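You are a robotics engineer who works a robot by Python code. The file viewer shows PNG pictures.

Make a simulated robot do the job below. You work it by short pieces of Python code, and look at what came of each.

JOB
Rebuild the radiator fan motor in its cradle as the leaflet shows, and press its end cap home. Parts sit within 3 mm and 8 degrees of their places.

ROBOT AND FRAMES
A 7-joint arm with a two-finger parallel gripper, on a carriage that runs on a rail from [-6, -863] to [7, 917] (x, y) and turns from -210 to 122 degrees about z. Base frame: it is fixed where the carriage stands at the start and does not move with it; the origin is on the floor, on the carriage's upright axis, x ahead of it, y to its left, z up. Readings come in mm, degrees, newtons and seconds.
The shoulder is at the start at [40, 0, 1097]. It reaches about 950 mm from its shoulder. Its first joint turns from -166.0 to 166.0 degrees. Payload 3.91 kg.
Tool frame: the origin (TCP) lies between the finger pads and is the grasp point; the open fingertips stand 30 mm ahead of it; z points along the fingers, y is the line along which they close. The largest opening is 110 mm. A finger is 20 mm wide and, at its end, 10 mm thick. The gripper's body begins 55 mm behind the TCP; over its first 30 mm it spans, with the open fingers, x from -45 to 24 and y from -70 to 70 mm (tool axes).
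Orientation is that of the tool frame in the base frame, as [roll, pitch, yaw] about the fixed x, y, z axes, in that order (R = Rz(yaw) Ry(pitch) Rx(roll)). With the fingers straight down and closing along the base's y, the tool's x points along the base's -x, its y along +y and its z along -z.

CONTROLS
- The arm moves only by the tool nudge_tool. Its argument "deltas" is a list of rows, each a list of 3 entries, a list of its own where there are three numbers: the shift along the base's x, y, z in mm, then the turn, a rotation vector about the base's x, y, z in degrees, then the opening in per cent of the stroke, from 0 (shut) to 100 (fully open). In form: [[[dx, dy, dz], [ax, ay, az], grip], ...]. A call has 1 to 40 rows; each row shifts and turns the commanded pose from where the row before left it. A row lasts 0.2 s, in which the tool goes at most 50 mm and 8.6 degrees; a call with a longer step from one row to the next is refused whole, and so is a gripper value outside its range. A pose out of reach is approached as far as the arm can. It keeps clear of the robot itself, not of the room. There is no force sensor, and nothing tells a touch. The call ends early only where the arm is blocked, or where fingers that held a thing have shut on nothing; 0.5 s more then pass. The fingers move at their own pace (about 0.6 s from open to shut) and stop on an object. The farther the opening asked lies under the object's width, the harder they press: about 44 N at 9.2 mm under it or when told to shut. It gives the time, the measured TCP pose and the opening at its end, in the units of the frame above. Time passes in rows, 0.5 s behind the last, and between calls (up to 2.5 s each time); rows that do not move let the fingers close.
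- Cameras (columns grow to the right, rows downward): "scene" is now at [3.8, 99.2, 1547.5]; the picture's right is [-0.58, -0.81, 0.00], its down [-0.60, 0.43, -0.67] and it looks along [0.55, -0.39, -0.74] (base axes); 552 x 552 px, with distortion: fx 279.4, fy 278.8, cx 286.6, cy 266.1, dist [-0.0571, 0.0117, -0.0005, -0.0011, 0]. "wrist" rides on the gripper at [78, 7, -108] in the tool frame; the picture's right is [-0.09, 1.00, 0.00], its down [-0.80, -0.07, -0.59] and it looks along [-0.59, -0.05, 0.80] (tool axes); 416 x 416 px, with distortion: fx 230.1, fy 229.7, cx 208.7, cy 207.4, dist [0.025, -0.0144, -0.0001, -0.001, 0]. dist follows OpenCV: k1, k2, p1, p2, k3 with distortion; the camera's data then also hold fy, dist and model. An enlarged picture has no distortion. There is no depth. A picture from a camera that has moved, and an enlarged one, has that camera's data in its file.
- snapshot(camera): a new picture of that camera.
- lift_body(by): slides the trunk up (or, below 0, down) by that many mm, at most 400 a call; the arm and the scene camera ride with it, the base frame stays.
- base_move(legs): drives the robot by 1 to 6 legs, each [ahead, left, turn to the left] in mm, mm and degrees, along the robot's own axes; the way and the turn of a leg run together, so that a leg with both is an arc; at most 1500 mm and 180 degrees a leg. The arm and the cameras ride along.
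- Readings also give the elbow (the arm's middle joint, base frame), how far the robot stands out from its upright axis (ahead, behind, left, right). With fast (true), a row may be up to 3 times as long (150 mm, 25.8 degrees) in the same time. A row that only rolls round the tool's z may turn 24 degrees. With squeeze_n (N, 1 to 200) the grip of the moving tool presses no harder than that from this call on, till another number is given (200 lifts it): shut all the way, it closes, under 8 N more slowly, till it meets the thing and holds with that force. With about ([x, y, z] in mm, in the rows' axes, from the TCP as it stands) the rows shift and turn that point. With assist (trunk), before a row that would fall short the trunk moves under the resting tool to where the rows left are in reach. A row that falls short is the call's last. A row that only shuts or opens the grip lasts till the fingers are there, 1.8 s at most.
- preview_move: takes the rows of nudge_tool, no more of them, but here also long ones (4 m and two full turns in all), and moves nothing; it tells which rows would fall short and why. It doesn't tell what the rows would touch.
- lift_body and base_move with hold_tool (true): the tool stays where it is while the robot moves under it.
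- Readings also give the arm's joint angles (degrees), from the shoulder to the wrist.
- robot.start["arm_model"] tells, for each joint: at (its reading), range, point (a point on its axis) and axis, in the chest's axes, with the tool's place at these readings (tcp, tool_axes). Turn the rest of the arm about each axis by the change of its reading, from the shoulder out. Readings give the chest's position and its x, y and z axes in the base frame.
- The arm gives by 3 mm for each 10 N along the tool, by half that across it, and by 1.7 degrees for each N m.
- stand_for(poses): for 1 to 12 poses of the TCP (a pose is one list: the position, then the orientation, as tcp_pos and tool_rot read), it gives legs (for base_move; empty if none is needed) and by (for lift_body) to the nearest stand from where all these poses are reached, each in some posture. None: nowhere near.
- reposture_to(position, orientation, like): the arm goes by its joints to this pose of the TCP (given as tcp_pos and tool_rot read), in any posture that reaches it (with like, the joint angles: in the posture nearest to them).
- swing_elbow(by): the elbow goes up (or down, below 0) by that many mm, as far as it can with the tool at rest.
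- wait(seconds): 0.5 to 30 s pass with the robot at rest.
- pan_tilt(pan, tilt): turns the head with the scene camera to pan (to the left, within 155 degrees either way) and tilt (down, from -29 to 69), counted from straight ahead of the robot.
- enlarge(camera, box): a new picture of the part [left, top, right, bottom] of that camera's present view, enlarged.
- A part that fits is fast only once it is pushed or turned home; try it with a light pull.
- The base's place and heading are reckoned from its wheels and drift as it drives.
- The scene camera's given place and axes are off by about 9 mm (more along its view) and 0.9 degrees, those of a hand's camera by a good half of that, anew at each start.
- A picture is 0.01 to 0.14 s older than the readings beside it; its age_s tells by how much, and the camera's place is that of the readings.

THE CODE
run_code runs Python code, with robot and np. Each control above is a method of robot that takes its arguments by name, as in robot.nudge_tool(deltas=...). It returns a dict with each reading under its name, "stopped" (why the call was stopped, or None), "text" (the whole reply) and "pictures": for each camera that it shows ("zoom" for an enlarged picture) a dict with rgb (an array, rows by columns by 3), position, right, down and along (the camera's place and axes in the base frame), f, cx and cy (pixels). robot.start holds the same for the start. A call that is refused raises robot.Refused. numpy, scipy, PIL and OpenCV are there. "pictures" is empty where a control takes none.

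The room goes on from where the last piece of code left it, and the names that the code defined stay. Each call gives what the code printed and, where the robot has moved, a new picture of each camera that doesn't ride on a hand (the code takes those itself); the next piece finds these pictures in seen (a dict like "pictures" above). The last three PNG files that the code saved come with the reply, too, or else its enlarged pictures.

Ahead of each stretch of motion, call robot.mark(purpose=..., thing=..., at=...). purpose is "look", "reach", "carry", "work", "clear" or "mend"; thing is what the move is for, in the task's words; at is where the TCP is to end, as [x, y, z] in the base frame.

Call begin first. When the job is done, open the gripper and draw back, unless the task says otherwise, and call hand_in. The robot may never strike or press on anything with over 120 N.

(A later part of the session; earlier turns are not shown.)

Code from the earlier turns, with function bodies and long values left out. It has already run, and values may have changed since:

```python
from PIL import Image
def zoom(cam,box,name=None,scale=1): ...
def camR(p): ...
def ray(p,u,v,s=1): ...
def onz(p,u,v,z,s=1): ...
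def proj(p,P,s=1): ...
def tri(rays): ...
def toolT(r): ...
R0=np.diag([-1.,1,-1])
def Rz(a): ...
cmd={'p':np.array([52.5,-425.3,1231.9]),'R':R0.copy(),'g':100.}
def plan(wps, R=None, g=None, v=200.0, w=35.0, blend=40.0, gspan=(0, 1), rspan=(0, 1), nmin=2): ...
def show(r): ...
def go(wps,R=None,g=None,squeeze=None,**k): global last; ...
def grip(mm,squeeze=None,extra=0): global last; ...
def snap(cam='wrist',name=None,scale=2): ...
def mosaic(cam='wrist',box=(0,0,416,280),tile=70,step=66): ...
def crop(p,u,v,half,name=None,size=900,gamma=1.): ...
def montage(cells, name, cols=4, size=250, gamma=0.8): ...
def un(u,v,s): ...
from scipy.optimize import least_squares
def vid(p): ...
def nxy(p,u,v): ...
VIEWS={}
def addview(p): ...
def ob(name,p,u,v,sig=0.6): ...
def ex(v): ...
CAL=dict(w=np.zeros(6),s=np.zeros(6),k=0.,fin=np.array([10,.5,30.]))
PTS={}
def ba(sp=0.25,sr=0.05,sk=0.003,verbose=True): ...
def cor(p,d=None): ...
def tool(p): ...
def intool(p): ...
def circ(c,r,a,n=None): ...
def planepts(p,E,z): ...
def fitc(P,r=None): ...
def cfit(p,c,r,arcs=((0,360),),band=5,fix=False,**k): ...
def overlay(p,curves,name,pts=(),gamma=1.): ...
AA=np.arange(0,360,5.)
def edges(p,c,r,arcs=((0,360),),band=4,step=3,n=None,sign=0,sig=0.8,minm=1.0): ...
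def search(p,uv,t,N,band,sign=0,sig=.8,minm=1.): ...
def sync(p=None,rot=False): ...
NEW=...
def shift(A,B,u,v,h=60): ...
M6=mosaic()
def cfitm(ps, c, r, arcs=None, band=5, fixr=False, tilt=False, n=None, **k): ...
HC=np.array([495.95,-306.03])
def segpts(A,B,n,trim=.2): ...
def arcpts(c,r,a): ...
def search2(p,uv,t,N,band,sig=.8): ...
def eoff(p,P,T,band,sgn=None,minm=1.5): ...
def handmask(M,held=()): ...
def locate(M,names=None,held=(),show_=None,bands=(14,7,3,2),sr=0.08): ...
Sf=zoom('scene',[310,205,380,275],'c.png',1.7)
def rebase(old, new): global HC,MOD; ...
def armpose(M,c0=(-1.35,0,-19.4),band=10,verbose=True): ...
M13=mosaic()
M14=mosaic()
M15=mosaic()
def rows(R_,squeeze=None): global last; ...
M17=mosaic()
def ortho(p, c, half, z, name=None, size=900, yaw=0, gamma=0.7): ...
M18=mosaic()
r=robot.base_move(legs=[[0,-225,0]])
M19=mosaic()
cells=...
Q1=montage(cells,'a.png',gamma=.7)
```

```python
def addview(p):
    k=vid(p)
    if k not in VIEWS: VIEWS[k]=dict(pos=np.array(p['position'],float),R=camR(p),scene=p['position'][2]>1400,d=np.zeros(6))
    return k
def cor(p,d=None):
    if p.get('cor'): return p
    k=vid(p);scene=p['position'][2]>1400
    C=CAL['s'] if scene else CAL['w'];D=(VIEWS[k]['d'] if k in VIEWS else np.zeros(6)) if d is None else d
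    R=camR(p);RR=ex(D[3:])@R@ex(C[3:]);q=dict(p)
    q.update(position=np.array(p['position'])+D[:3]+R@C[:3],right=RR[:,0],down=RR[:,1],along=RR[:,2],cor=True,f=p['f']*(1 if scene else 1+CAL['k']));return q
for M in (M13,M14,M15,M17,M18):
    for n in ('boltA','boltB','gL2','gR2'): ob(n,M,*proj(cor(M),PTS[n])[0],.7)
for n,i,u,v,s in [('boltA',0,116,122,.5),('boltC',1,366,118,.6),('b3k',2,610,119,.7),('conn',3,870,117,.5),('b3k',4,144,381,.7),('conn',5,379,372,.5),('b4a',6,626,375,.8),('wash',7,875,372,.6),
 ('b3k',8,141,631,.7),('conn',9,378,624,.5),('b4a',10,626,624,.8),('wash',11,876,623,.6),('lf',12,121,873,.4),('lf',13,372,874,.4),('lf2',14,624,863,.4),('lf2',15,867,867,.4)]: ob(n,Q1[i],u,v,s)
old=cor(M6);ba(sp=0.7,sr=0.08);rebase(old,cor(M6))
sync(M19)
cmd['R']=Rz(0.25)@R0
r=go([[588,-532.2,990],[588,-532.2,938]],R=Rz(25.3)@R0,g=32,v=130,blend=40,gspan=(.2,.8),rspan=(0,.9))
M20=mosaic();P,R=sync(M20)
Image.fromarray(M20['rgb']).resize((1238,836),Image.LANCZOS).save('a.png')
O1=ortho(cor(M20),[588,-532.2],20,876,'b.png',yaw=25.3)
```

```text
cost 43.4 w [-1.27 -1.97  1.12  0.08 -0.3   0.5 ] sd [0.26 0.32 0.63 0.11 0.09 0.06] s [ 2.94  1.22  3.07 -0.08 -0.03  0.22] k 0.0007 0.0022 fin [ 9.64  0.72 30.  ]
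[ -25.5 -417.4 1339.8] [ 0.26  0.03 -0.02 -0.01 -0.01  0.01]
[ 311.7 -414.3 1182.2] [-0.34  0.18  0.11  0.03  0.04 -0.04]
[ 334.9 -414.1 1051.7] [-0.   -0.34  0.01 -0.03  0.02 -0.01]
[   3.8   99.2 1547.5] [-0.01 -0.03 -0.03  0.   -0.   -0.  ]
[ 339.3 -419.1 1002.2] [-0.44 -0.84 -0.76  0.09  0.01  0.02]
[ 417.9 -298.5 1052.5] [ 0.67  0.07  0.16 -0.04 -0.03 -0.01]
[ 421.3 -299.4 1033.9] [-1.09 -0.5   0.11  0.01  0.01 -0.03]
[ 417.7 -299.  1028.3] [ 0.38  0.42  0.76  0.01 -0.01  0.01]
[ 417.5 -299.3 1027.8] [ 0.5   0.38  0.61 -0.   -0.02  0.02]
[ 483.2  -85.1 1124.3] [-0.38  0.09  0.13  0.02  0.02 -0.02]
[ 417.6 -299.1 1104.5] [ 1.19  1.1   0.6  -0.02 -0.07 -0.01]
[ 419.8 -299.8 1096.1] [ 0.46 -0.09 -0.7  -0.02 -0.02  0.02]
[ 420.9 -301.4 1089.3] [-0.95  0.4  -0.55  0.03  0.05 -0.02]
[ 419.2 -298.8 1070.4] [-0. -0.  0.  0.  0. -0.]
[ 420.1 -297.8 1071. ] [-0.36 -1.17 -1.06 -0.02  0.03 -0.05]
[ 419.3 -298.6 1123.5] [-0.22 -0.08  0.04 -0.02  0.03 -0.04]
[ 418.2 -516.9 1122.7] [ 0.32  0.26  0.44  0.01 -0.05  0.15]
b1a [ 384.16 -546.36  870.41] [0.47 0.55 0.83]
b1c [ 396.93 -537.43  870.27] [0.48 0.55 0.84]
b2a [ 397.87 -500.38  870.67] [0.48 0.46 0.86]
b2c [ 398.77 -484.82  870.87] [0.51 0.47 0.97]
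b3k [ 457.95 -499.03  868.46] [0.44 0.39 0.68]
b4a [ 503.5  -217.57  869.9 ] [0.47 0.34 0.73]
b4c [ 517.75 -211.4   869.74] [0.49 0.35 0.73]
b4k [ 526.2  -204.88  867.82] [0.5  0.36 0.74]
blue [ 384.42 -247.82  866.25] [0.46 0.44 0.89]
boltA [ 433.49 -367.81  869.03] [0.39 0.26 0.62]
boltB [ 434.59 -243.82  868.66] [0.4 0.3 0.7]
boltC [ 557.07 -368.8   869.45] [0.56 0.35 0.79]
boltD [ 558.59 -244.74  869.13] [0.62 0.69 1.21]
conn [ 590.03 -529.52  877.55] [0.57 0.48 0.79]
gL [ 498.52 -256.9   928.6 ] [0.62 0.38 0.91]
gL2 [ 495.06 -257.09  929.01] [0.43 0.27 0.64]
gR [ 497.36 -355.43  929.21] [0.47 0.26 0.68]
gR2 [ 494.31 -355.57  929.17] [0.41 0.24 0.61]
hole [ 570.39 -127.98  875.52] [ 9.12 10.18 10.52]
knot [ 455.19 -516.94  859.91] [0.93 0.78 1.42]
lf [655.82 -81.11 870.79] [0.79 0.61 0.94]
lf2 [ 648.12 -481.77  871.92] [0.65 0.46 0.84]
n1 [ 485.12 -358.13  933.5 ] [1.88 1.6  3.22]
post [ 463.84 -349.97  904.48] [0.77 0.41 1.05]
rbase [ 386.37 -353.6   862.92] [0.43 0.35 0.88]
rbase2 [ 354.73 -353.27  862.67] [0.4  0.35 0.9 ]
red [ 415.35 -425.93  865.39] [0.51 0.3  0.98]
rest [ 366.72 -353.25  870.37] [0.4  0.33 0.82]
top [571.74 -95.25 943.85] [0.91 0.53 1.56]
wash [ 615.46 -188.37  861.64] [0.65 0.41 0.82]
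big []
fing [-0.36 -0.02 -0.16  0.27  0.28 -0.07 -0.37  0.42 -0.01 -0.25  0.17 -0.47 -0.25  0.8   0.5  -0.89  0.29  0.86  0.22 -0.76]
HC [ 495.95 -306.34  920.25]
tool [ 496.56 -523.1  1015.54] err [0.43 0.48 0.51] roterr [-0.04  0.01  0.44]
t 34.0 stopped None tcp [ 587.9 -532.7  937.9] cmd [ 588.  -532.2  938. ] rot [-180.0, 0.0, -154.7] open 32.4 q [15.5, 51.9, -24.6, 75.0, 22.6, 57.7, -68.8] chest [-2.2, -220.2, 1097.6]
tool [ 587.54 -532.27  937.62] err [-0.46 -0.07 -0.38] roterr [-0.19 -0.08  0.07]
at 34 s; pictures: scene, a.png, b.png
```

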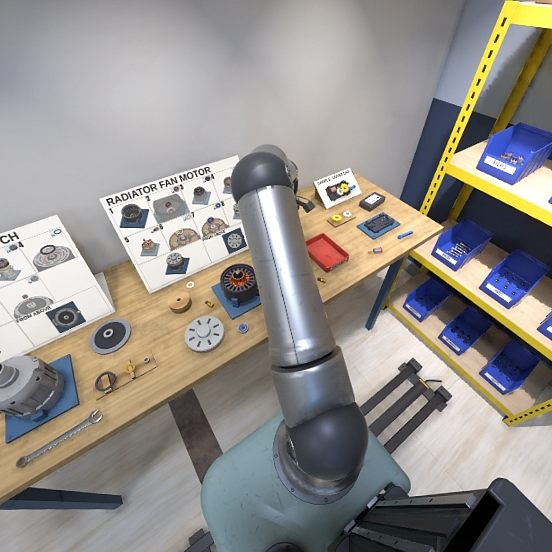

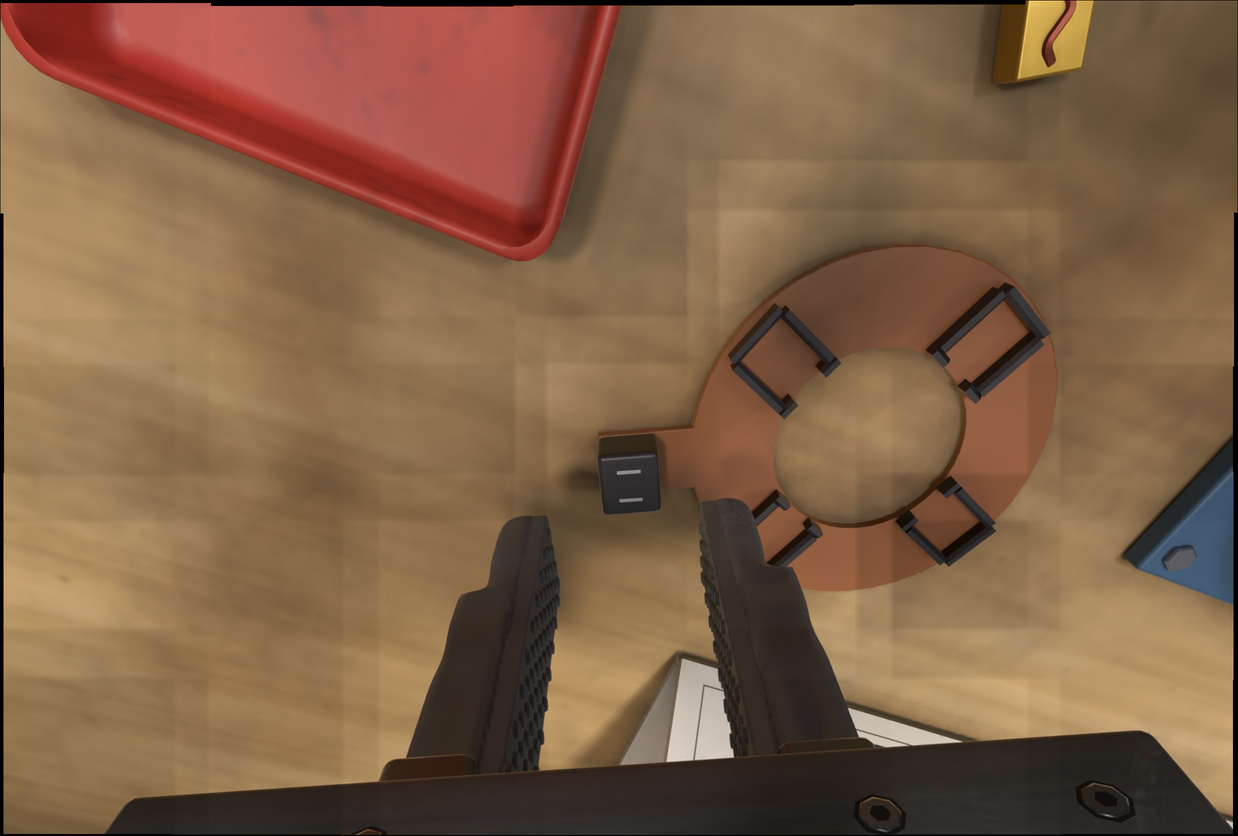

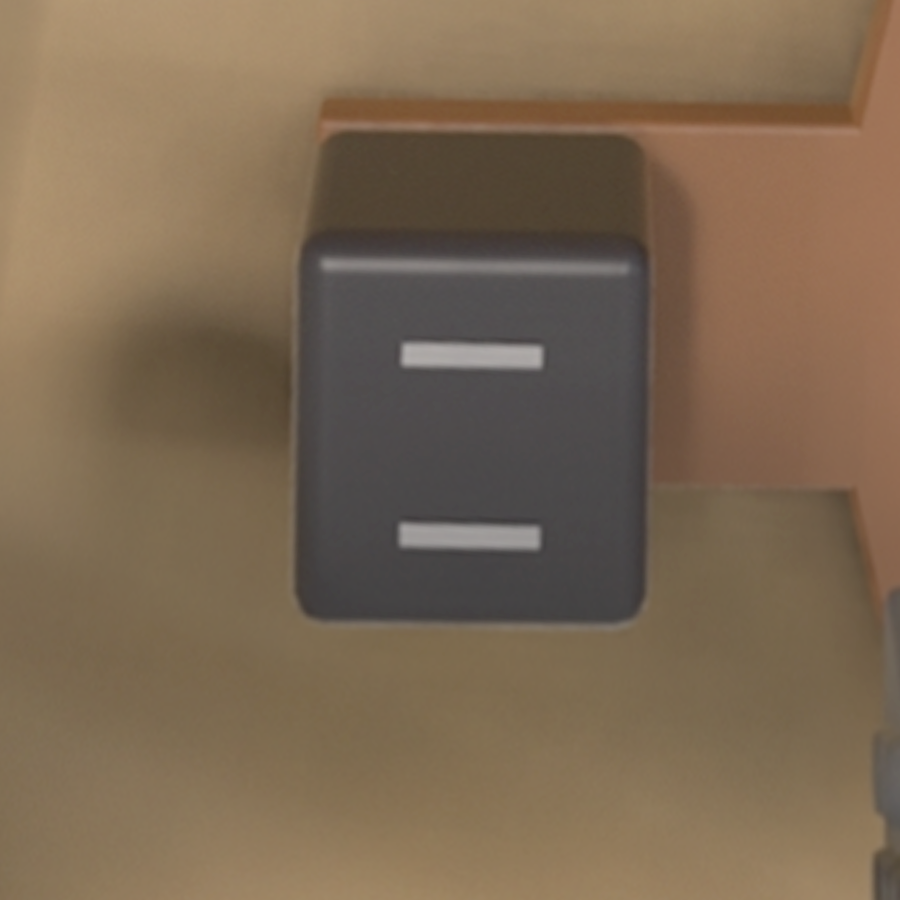

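```python
p=cor(M20);uv=proj(p,onz(O1,471,446,876))[0];cc=onz(p,*uv,877.5);print(cc)
r=go([[*cc[:2],915],[*cc[:2],896.3]],R=Rz(24.6)@R0,v=60)
M21=mosaic();P,R=sync(M21)
O1=ortho(intool(M21),[0,0],20,877.5-P[2],'b.png')
```

```text
[ 586.78 -531.69  877.5 ]
t 35.4 stopped None tcp [ 586.5 -531.2  897.2] cmd [ 586.78 -531.69  896.3 ] rot [-179.8, 0.0, -155.2] open 32.4 q [15.4, 55.3, -24.5, 75.6, 24.7, 54.2, -69.6] chest [-2.1, -220.2, 1097.1]
tool [ 586.54 -530.33  897.31] err [-0.24  1.37  1.01] roterr [-0.05 -0.1   0.21]
at 35 s; pictures: scene, b.png
```

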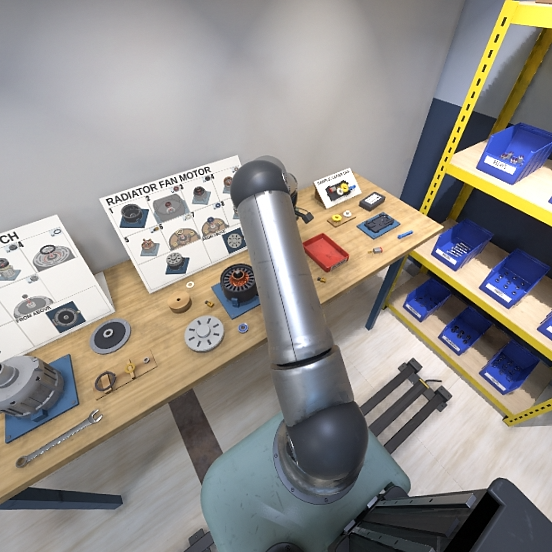

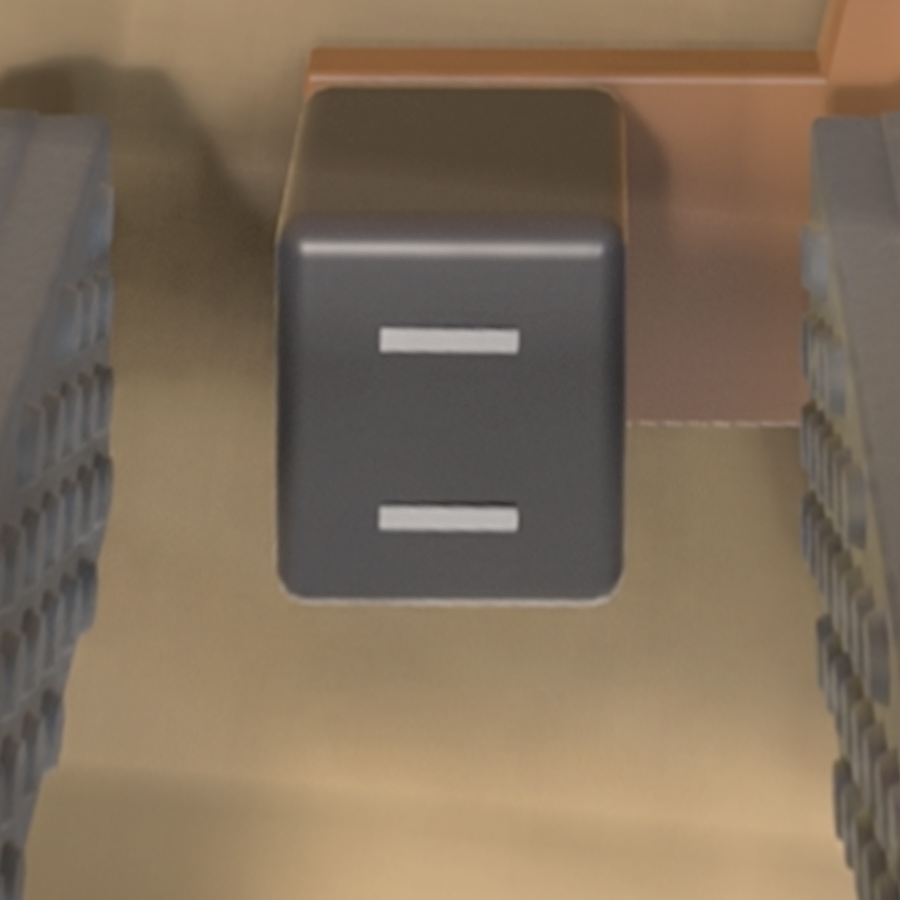

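```python
r=grip(0,squeeze=40)
M22=mosaic();P,R=sync(M22)
def platepose(M,c0,n0=(0,0),band=10,ro=None,ri=None,ao=((30,250),),ai=((65,115),(155,205),(245,295),(335,385)),name=None,frame=intool):
    p=frame(M);c=np.array(c0,float);n=np.array(n0,float);sg=np.array([-.5,1,0])
    r1,r2=ro or 48.9,ri or 25.9
    for b in (band,band/2,3,2):
        E=[edges(p,c,r1,ao,b,step=2,n=n,sign=sg,minm=.6),edges(p,c,r2,ai,b,step=3,n=n,sign=-sg,minm=.6)]
        def f(x):
            nn=ex(np.r_[x[3:5],0])[:,2];out=[]
            for e,rr in zip(E,x[5:7]):
                d=np.c_[(e[:,0]-p['cx'])/p['f'],(e[:,1]-p['cy'])/p['f'],np.ones(len(e))]@camR(p).T;o=p['position'];t=((x[:3]-o)@nn)/(d@nn)
                out.append((np.linalg.norm(o+d*t[:,None]-x[:3],axis=1)-rr)*p['f']/t)
            pr=[(x[5]-ro)*1e3,(x[6]-ri)*1e3] if ro else [(x[2]-c0[2])*1e3]
            e=np.concatenate(out);return np.r_[np.sign(e)*.6*np.sqrt(np.log1p((e/.6)**2)),pr]
        S=least_squares(f,np.r_[c,n,r1,r2]);c,n,r1,r2=S.x[:3],S.x[3:5],S.x[5],S.x[6]
    print('plate',c,n,round(r1,2),round(r2,2),round(np.median(np.abs(S.fun)),2),[len(e) for e in E])
    if name: overlay(crop(p,*proj(p,c)[0],560),[circ(c,r1,AA,n),circ(c,r2,AA,n)],name,gamma=.7)
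    return c,n,r1,r2
AO=((10,30),(60,120));AI=((155,205),(245,285))
c,n,RO,RI=platepose(M21,[-.9,66,861.7-897.3],ao=AO+((150,210),(238,255)),ai=AI)
c,n,_,_=platepose(M22,c,n,ro=RO,ri=RI,ao=AO+((150,210),(238,255)),ai=AI,name='a.png')
```

```text
t 35.9 stopped None tcp [ 586.4 -531.2  897.1] cmd [ 586.54 -530.33  897.31] rot [-179.8, 0.0, -155.2] open 14.8 q [15.4, 55.3, -24.5, 75.6, 24.7, 54.2, -69.5] chest [-2.2, -220.2, 1097.1]
tool [ 586.45 -530.45  897.21] err [-0.09 -0.12 -0.1 ] roterr [-0.06 -0.11  0.2 ]
plate [ -0.31  65.41 -35.6 ] [ 0.37 -0.36] 48.88 25.31 0.35 [68, 25]
plate [ -0.63  65.37 -34.93] [ 0.3 -0.2] 48.88 25.31 0.39 [68, 26]
at 36 s; pictures: scene, a.png
```

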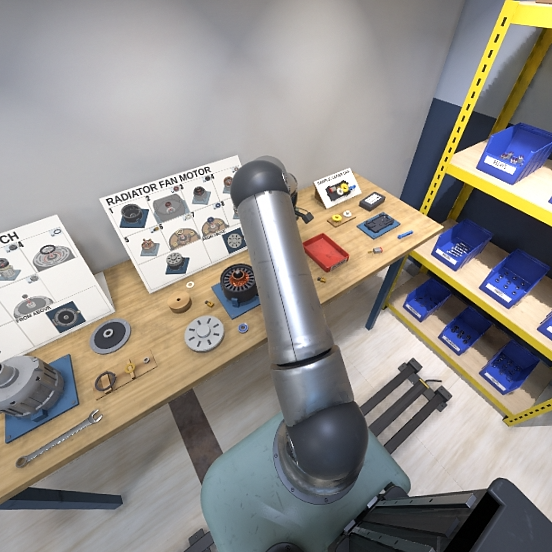

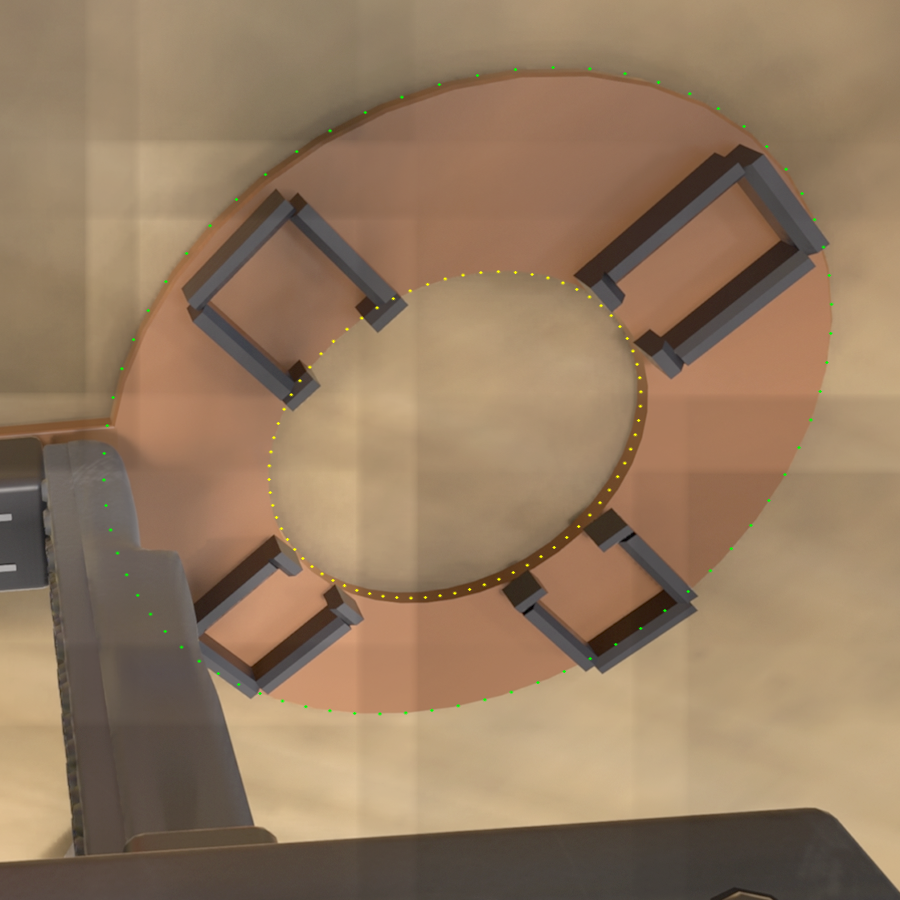

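```python
robot.mark(purpose='carry',thing='brush plate',at=[496,-372,967])
r=go([[586.5,-530.5,1022],[496,-372,1022],[496,-372,978]],R=Rz(-.5)@R0,v=150,blend=45,rspan=(.2,.8))
PLH=[np.vstack([circ([-.5,65.7,-35],50,AA),circ([-.5,65.7,-39],50,AA)])]
M23=mosaic();locate(M23,held=PLH);P,R=sync(M23)
Image.fromarray(M23['rgb']).resize((1238,836),Image.LANCZOS).save('a.png')
p=cor(M23);overlay(crop(p,*proj(p,[*HC,938])[0],560),[circ([*HC,933.65],52.87,AA),circ([*HC,933.65],50,AA)],'b.png',gamma=.6)
O1=ortho(intool(M21),[-.3,65.7],52,-35.6+5,'c.png',yaw=45,size=1040)
```

```text
t 39.4 stopped None tcp [ 496.9 -376.7  978.8] cmd [ 496. -372.  978.] rot [179.8, 0.0, 179.6] open 14.8 q [-7.9, 31.5, -34.1, 108.8, 23.7, 46.9, -38.4] chest [-2.3, -220.2, 1097.3]
locate d [-0.08  0.77  0.44 -0.08  0.01  0.03] {'boltA': (24, 24, 0.18), 'boltB': (24, 24, 0.19), 'rimL': (16, 17, 0.33), 'rimR': (8, 8, 0.55)}
tool [ 497.09 -376.07  977.95] err [ 1.09 -4.07 -0.05] roterr [-0.02 -0.    0.21]
at 39 s; pictures: scene, a.png, b.png, c.png
```

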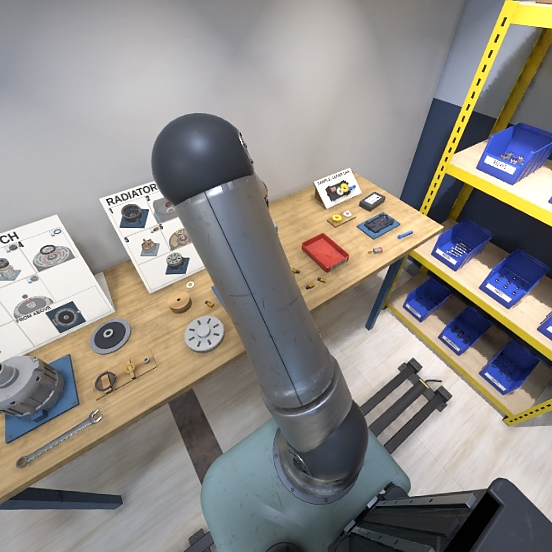

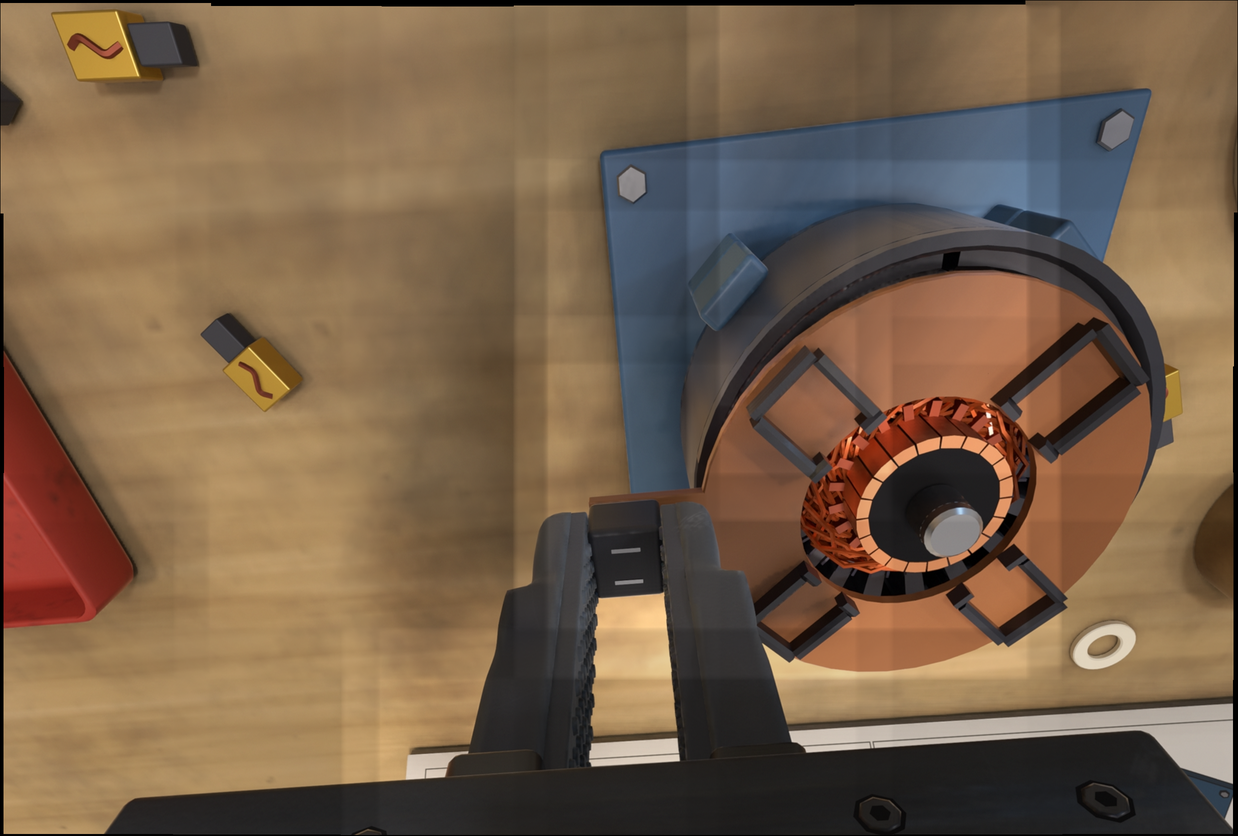

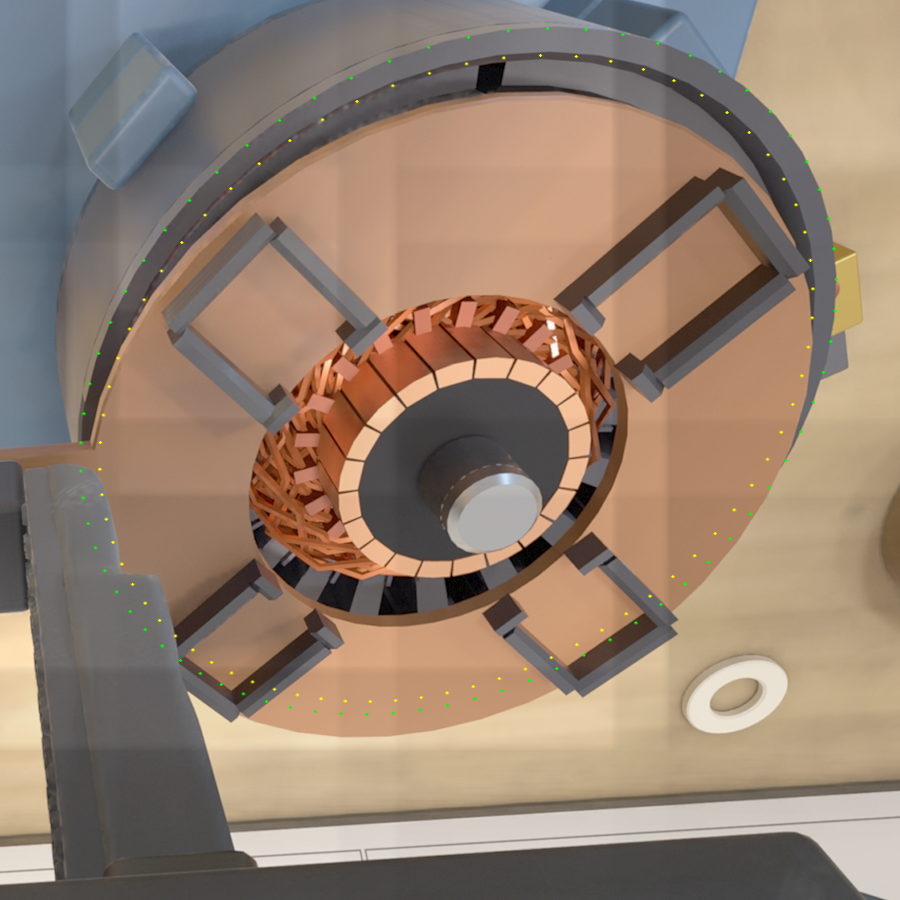

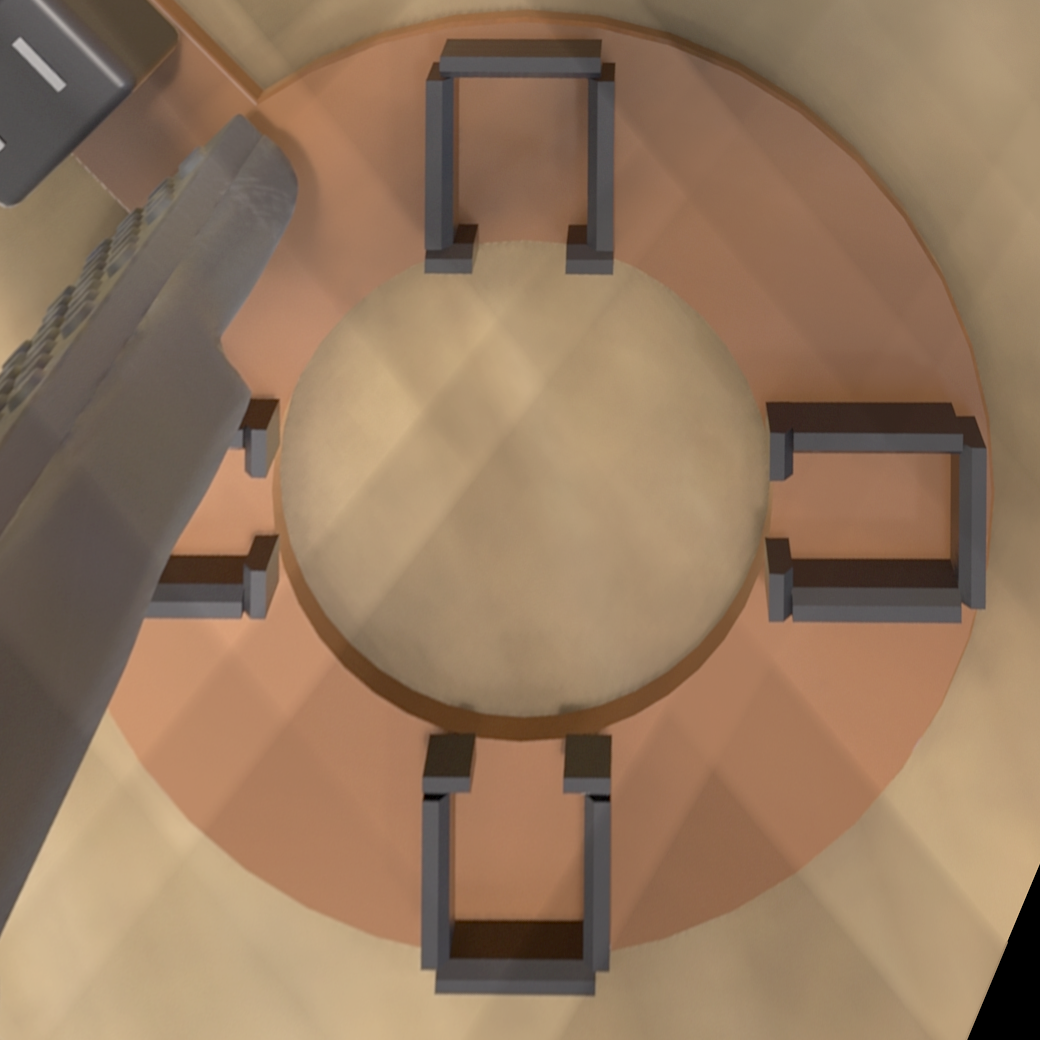

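```python
def platepose(M,x0,dims=None,band=10,name=None,frame=intool,arcs=None):
    p=frame(M);x=np.r_[x0[:5],dims if dims is not None else (48.9,26,2.5)].astype(float);sg=np.array([-.5,1,0]);z0=x0[2]
    arcs=arcs or [(0,0,((-8,30),(62,118)),0),(0,1,((150,210),(238,255)),0),(1,0,((160,200),(250,285)),0),(1,0,((-18,20),(70,110)),1),(1,1,((-15,20),(70,100)),0)]
    for b in (band,band/2,3,2):
        nn=ex(np.r_[x[3:5],0])[:,2]
        E=[edges(p,x[:3]-lo*x[7]*nn,x[5+i],a,min(b,4) if i==1 and a[0][0]<0 else b,step=2,n=x[3:5],sign=s,minm=.6) for i,lo,a,s in arcs]
        def f(x,parts=False):
            nn=ex(np.r_[x[3:5],0])[:,2];out=[]
            for e,(i,lo,a,s) in zip(E,arcs):
                c=x[:3]-lo*x[7]*nn;d=np.c_[(e[:,0]-p['cx'])/p['f'],(e[:,1]-p['cy'])/p['f'],np.ones(len(e))]@camR(p).T;o=p['position'];t=((c-o)@nn)/(d@nn)
                out.append((np.linalg.norm(o+d*t[:,None]-c,axis=1)-x[5+i])*p['f']/t)
            if parts: return [round(float(np.median(np.abs(e))),2) for e in out]
            pr=(x[5:]-dims)*1e3 if dims is not None else [(x[2]-z0)*1e3]
            e=np.concatenate(out);return np.r_[np.sign(e)*.6*np.sqrt(np.log1p((e/.6)**2)),pr]
        x=least_squares(f,x).x
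    print('plate',x,f(x,True),[len(e) for e in E])
    if name: overlay(crop(p,*proj(p,x[:3])[0],560),[circ(x[:3]-lo*x[7]*nn,x[5+i],np.concatenate([np.arange(*q,3) for q in a]),x[3:5]) for i,lo,a,s in arcs],name,gamma=.7)
    return x
x21=platepose(M21,[0,65.7,-35.6,0,0],band=6,name='a.png');PD=x21[5:]
x22=platepose(M22,x21,PD,band=6)
x23=platepose(M23,x22,PD,band=6,name='b.png')
P,R=tool(M23);pc=P+R@R0@x23[:3];pn=R@R0@ex(np.r_[x23[3:5],0])[:,2];print(pc,np.degrees(pn[:2]))
O1=ortho(intool(M23),[0,0],20,x23[2]+15.8,'c.png')
```

```text
plate [  0.29  65.88 -35.6   -0.25   0.29  48.87  25.99   2.91] [0.51, 0.59, 0.34, 0.22, 0.23] [46, 33, 38, 39, 33]
plate [  0.03  66.   -35.21  -0.24   0.27  48.87  25.99   2.91] [0.46, 0.47, 0.26, 0.23, 0.19] [47, 34, 38, 39, 33]
plate [ -0.06  65.97 -35.16  -0.27   0.34  48.87  25.99   2.91] [0.44, 0.45, 0.69, 0.27, 0.38] [46, 37, 37, 39, 33]
[ 497.37 -310.12  942.76] [0.34 0.29]
at 39 s; pictures: a.png, b.png, c.png
```

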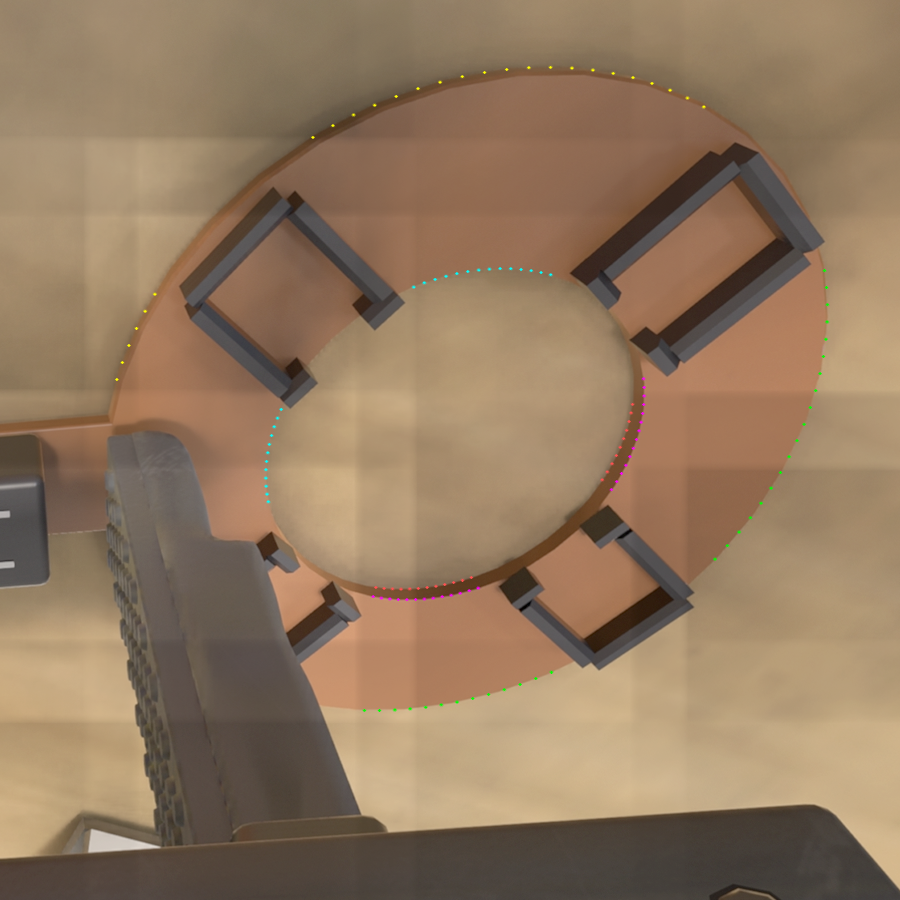

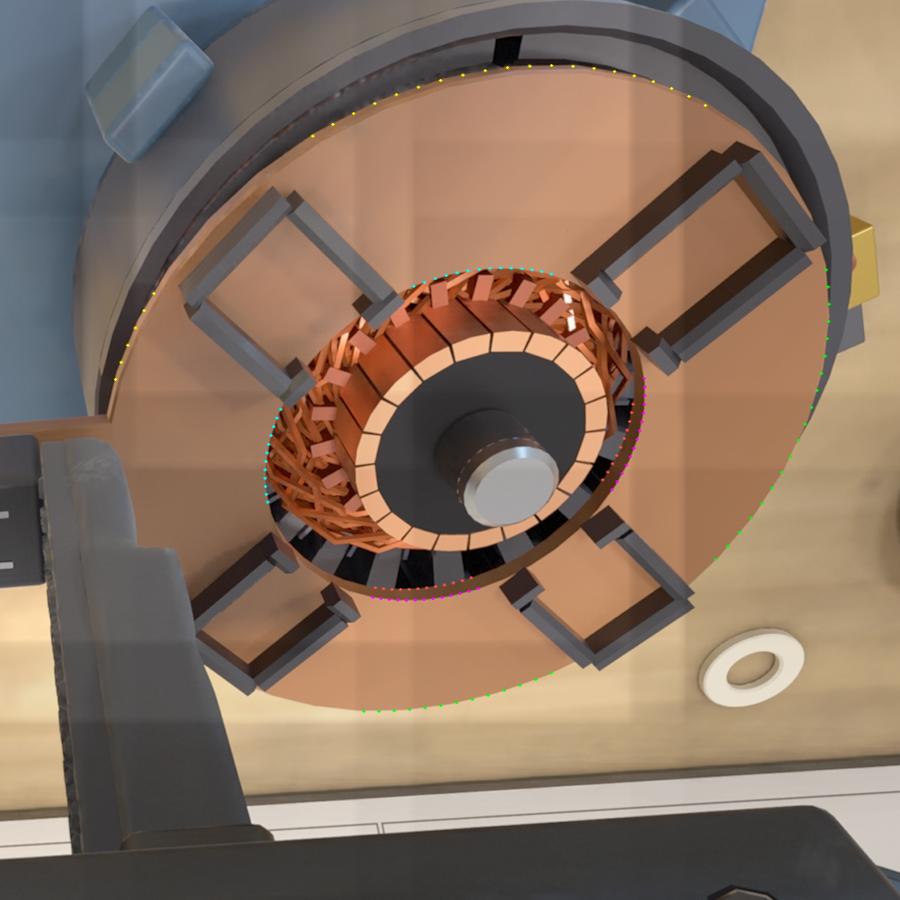

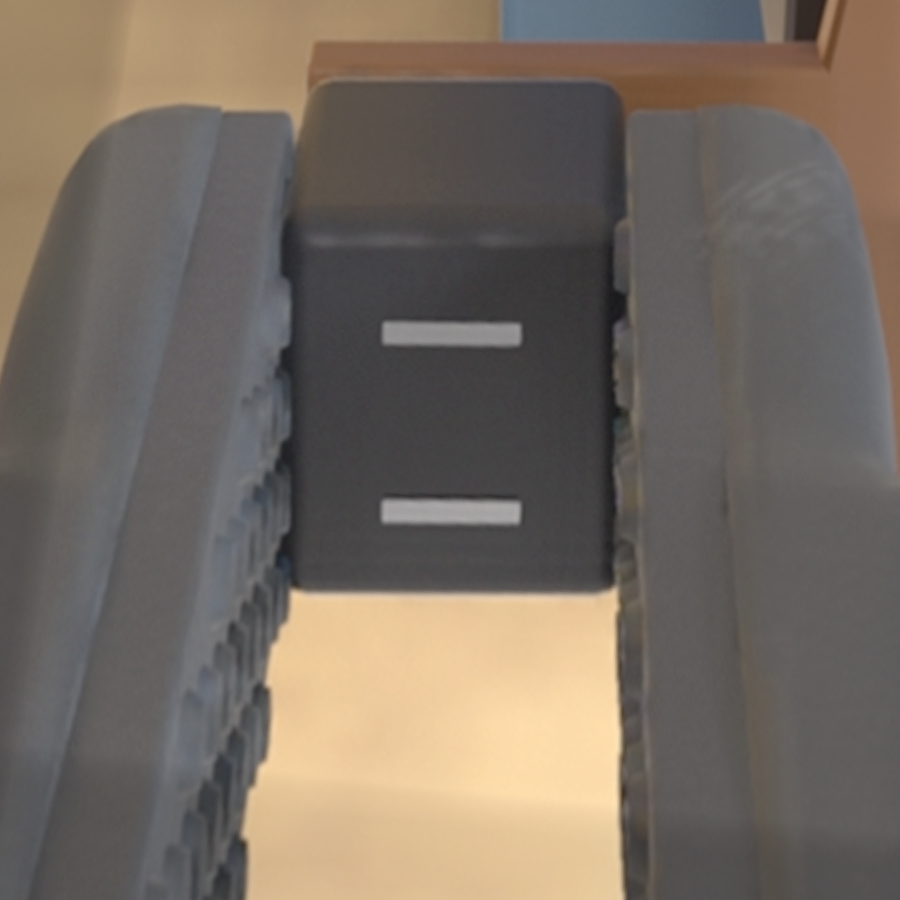

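```python
dl=np.r_[HC-pc[:2],-4.0]
r=go([P+dl],v=15,nmin=3)
M24=mosaic();locate(M24,held=PLH);P,R=sync(M24)
x24=platepose(M24,x23,PD,band=4);pc=P+R@R0@x24[:3];pn=R@R0@ex(np.r_[x24[3:5],0])[:,2];print(pc,np.degrees(pn[:2]),HC)
p=cor(M24);overlay(crop(p,*proj(p,[*HC,938])[0],560),[circ([*HC,933.65],52.87,AA),circ([*HC,933.65],50,AA)],'b.png',gamma=.6)
print(cfit(p,[496.85,-306.55,943.9],14.265,band=10,sign=1,arcs=((90,360),)))
```

```text
t 40.4 stopped None tcp [ 495.7 -372.1  974. ] cmd [ 495.68 -372.29  973.95] rot [179.8, 0.0, 179.6] open 14.8 q [-8.2, 31.6, -33.8, 109.6, 23.9, 46.0, -38.1] chest [-2.2, -220.2, 1097.3]
locate d [ 0.22 -0.49 -0.41 -0.12  0.02 -0.02] {'boltA': (24, 24, 0.24), 'boltB': (24, 24, 0.18), 'rimR': (10, 10, 0.43)}
tool [ 495.39 -371.71  973.45] err [-0.29  0.58 -0.49] roterr [-0.   0.1  0.2]
plate [ -0.07  65.98 -35.18  -0.31   0.3   48.87  25.99   2.91] [0.44, 0.55, 0.67, 0.26, 0.44] [43, 37, 38, 39, 33]
[ 495.6  -305.73  938.27] [0.4  0.31] [ 495.95 -306.34]
(array([ 496.8 , -306.71,  943.9 ]), 14.26, 0.032, 90)
at 40 s; pictures: scene, b.png
```

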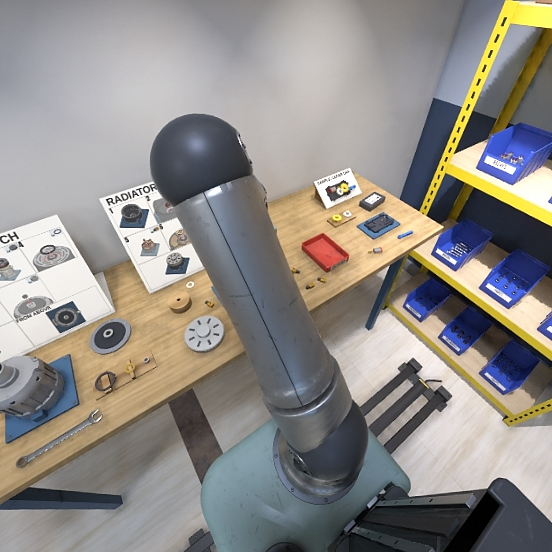

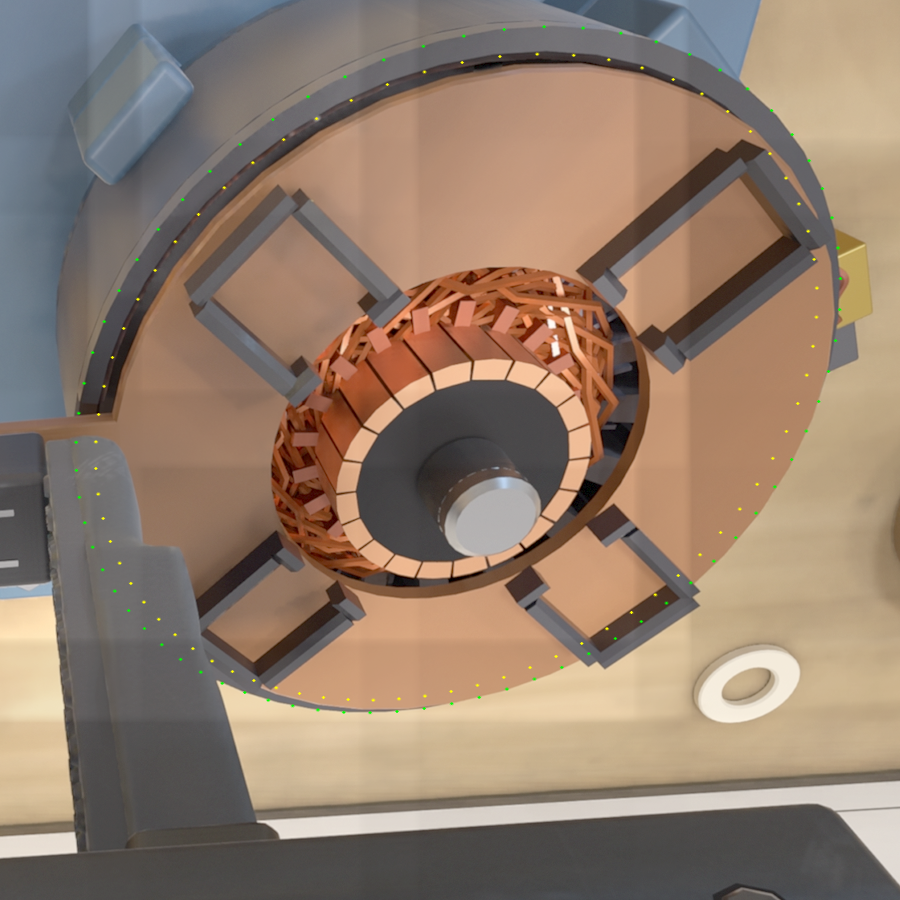

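```python
dl=np.array([.3,-.45,0])
r=go([P+dl+[0,0,-1],P+dl+[0,0,-6.8]],v=10,nmin=4)
M25=mosaic();locate(M25,held=PLH);P,R=sync(M25)
x25=platepose(M25,x24,PD,band=4);pc=P+R@R0@x25[:3];pn=R@R0@ex(np.r_[x25[3:5],0])[:,2];print(pc,np.degrees(pn[:2]),HC)
p=cor(M25);overlay(crop(p,*proj(p,[*HC,935])[0],580),[circ([*HC,933.65],52.87,AA)],'b.png',gamma=.6)
```

```text
t 41.5 stopped None tcp [ 496.3 -370.1  968.3] cmd [ 495.69 -372.16  966.65] rot [179.8, 0.0, 179.6] open 14.8 q [-7.9, 32.1, -33.4, 109.8, 24.4, 45.4, -38.5] chest [-2.3, -220.2, 1097.3]
locate d [ 0.37 -0.17 -0.85 -0.12  0.02 -0.07] {'boltA': (24, 24, 0.32), 'boltB': (24, 24, 0.24), 'rimL': (34, 34, 0.38), 'rimR': (10, 10, 0.53)}
tool [ 495.48 -371.04  967.82] err [-0.2   1.12  1.16] roterr [-0.01  0.03  0.24]
plate [  0.35  66.27 -35.87   0.04  -0.02  48.87  25.99   2.91] [0.33, 0.79, 0.2, 0.49, 0.35] [47, 26, 36, 31, 15]
[ 496.12 -304.78  931.93] [ 0.01 -0.03] [ 495.95 -306.34]
at 42 s; pictures: scene, b.png
```

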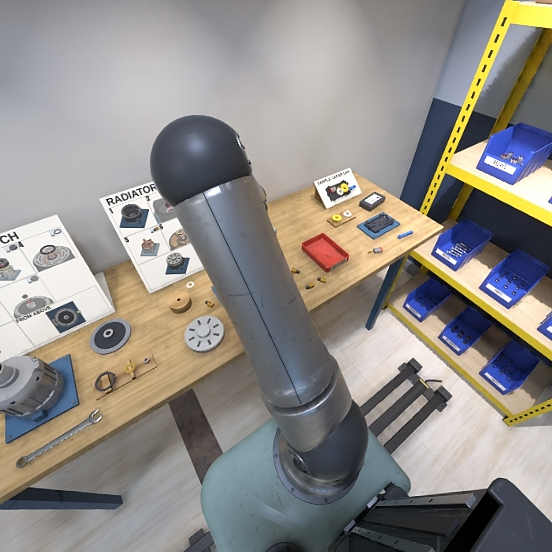

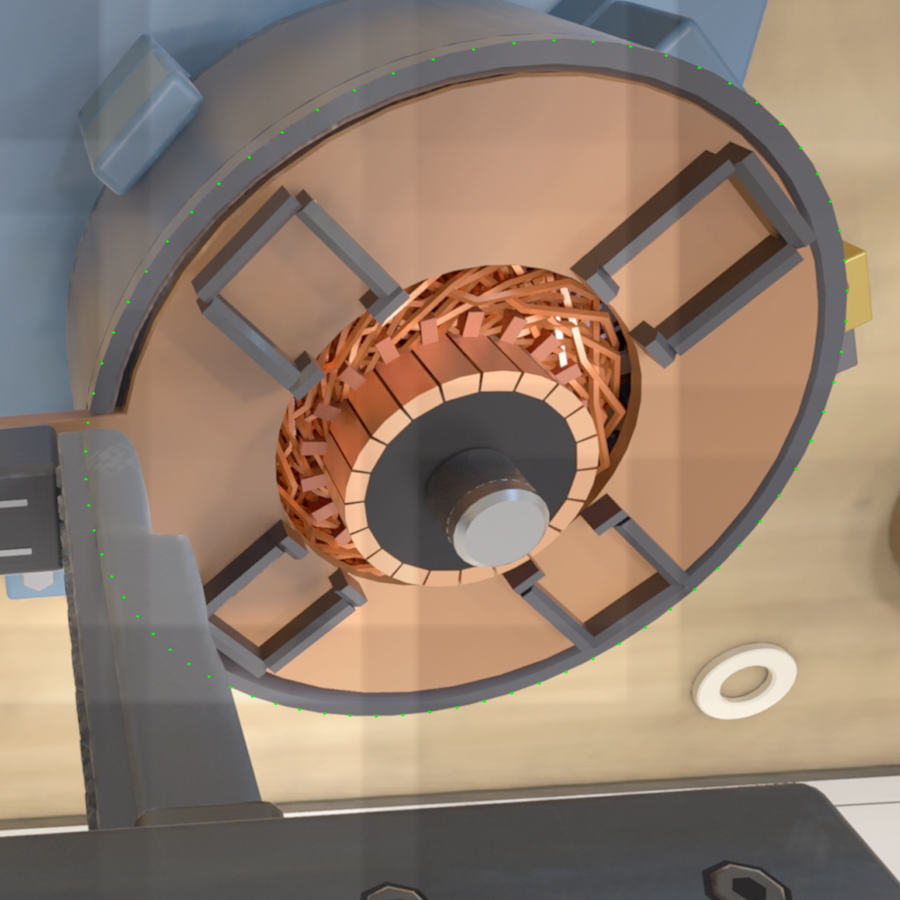

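```python
r=rows([([.5,-1.1,0],0)])
M26=mosaic();locate(M26,held=PLH);P,R=sync(M26)
ARC2=[(0,0,((-8,25),(65,118)),0),(1,0,((160,200),(250,285)),0),(1,0,((70,110),),1),(0,1,((195,210),(238,255)),0)]
x26=platepose(M26,x24,PD,band=4,arcs=ARC2,name='a.png');pc=P+R@R0@x26[:3];pn=R@R0@ex(np.r_[x26[3:5],0])[:,2];print(pc,np.degrees(pn[:2]),HC,P+R@R0@x24[:3])
for uv in [(1620,720),(2200,670),(2090,890),(1255,1130)]: print(shift(M24,M26,*uv,h=25))
```

```text
t 41.9 stopped None tcp [ 496.1 -371.1  968. ] cmd [ 495.98 -372.14  967.82] rot [179.8, 0.0, 179.6] open 14.8 q [-7.8, 32.2, -33.4, 109.6, 24.3, 45.5, -38.5] chest [-2.2, -220.2, 1097.3]
locate d [ 0.    0.82 -0.33 -0.12 -0.06 -0.03] {'boltA': (24, 24, 0.27), 'boltB': (24, 24, 0.46), 'rimL': (34, 34, 0.27), 'rimR': (10, 10, 0.3)}
tool [ 495.81 -371.69  967.86] err [-0.17  0.46  0.04] roterr [-0.02  0.08  0.23]
plate [  0.21  66.2  -35.66  -0.01   0.1   48.87  25.99   2.91] [0.23, 0.23, 0.12, 0.33] [44, 34, 20, 8]
[ 496.29 -305.5   932.18] [0.18 0.03] [ 495.95 -306.34] [ 496.   -305.72  932.66]
[ 0.05 -0.24  0.96]
[ 0.12 -0.15  0.99]
[ 0.22 -0.13  1.  ]
[ 0.49 -0.04  0.99]
at 42 s; pictures: scene, a.png
```

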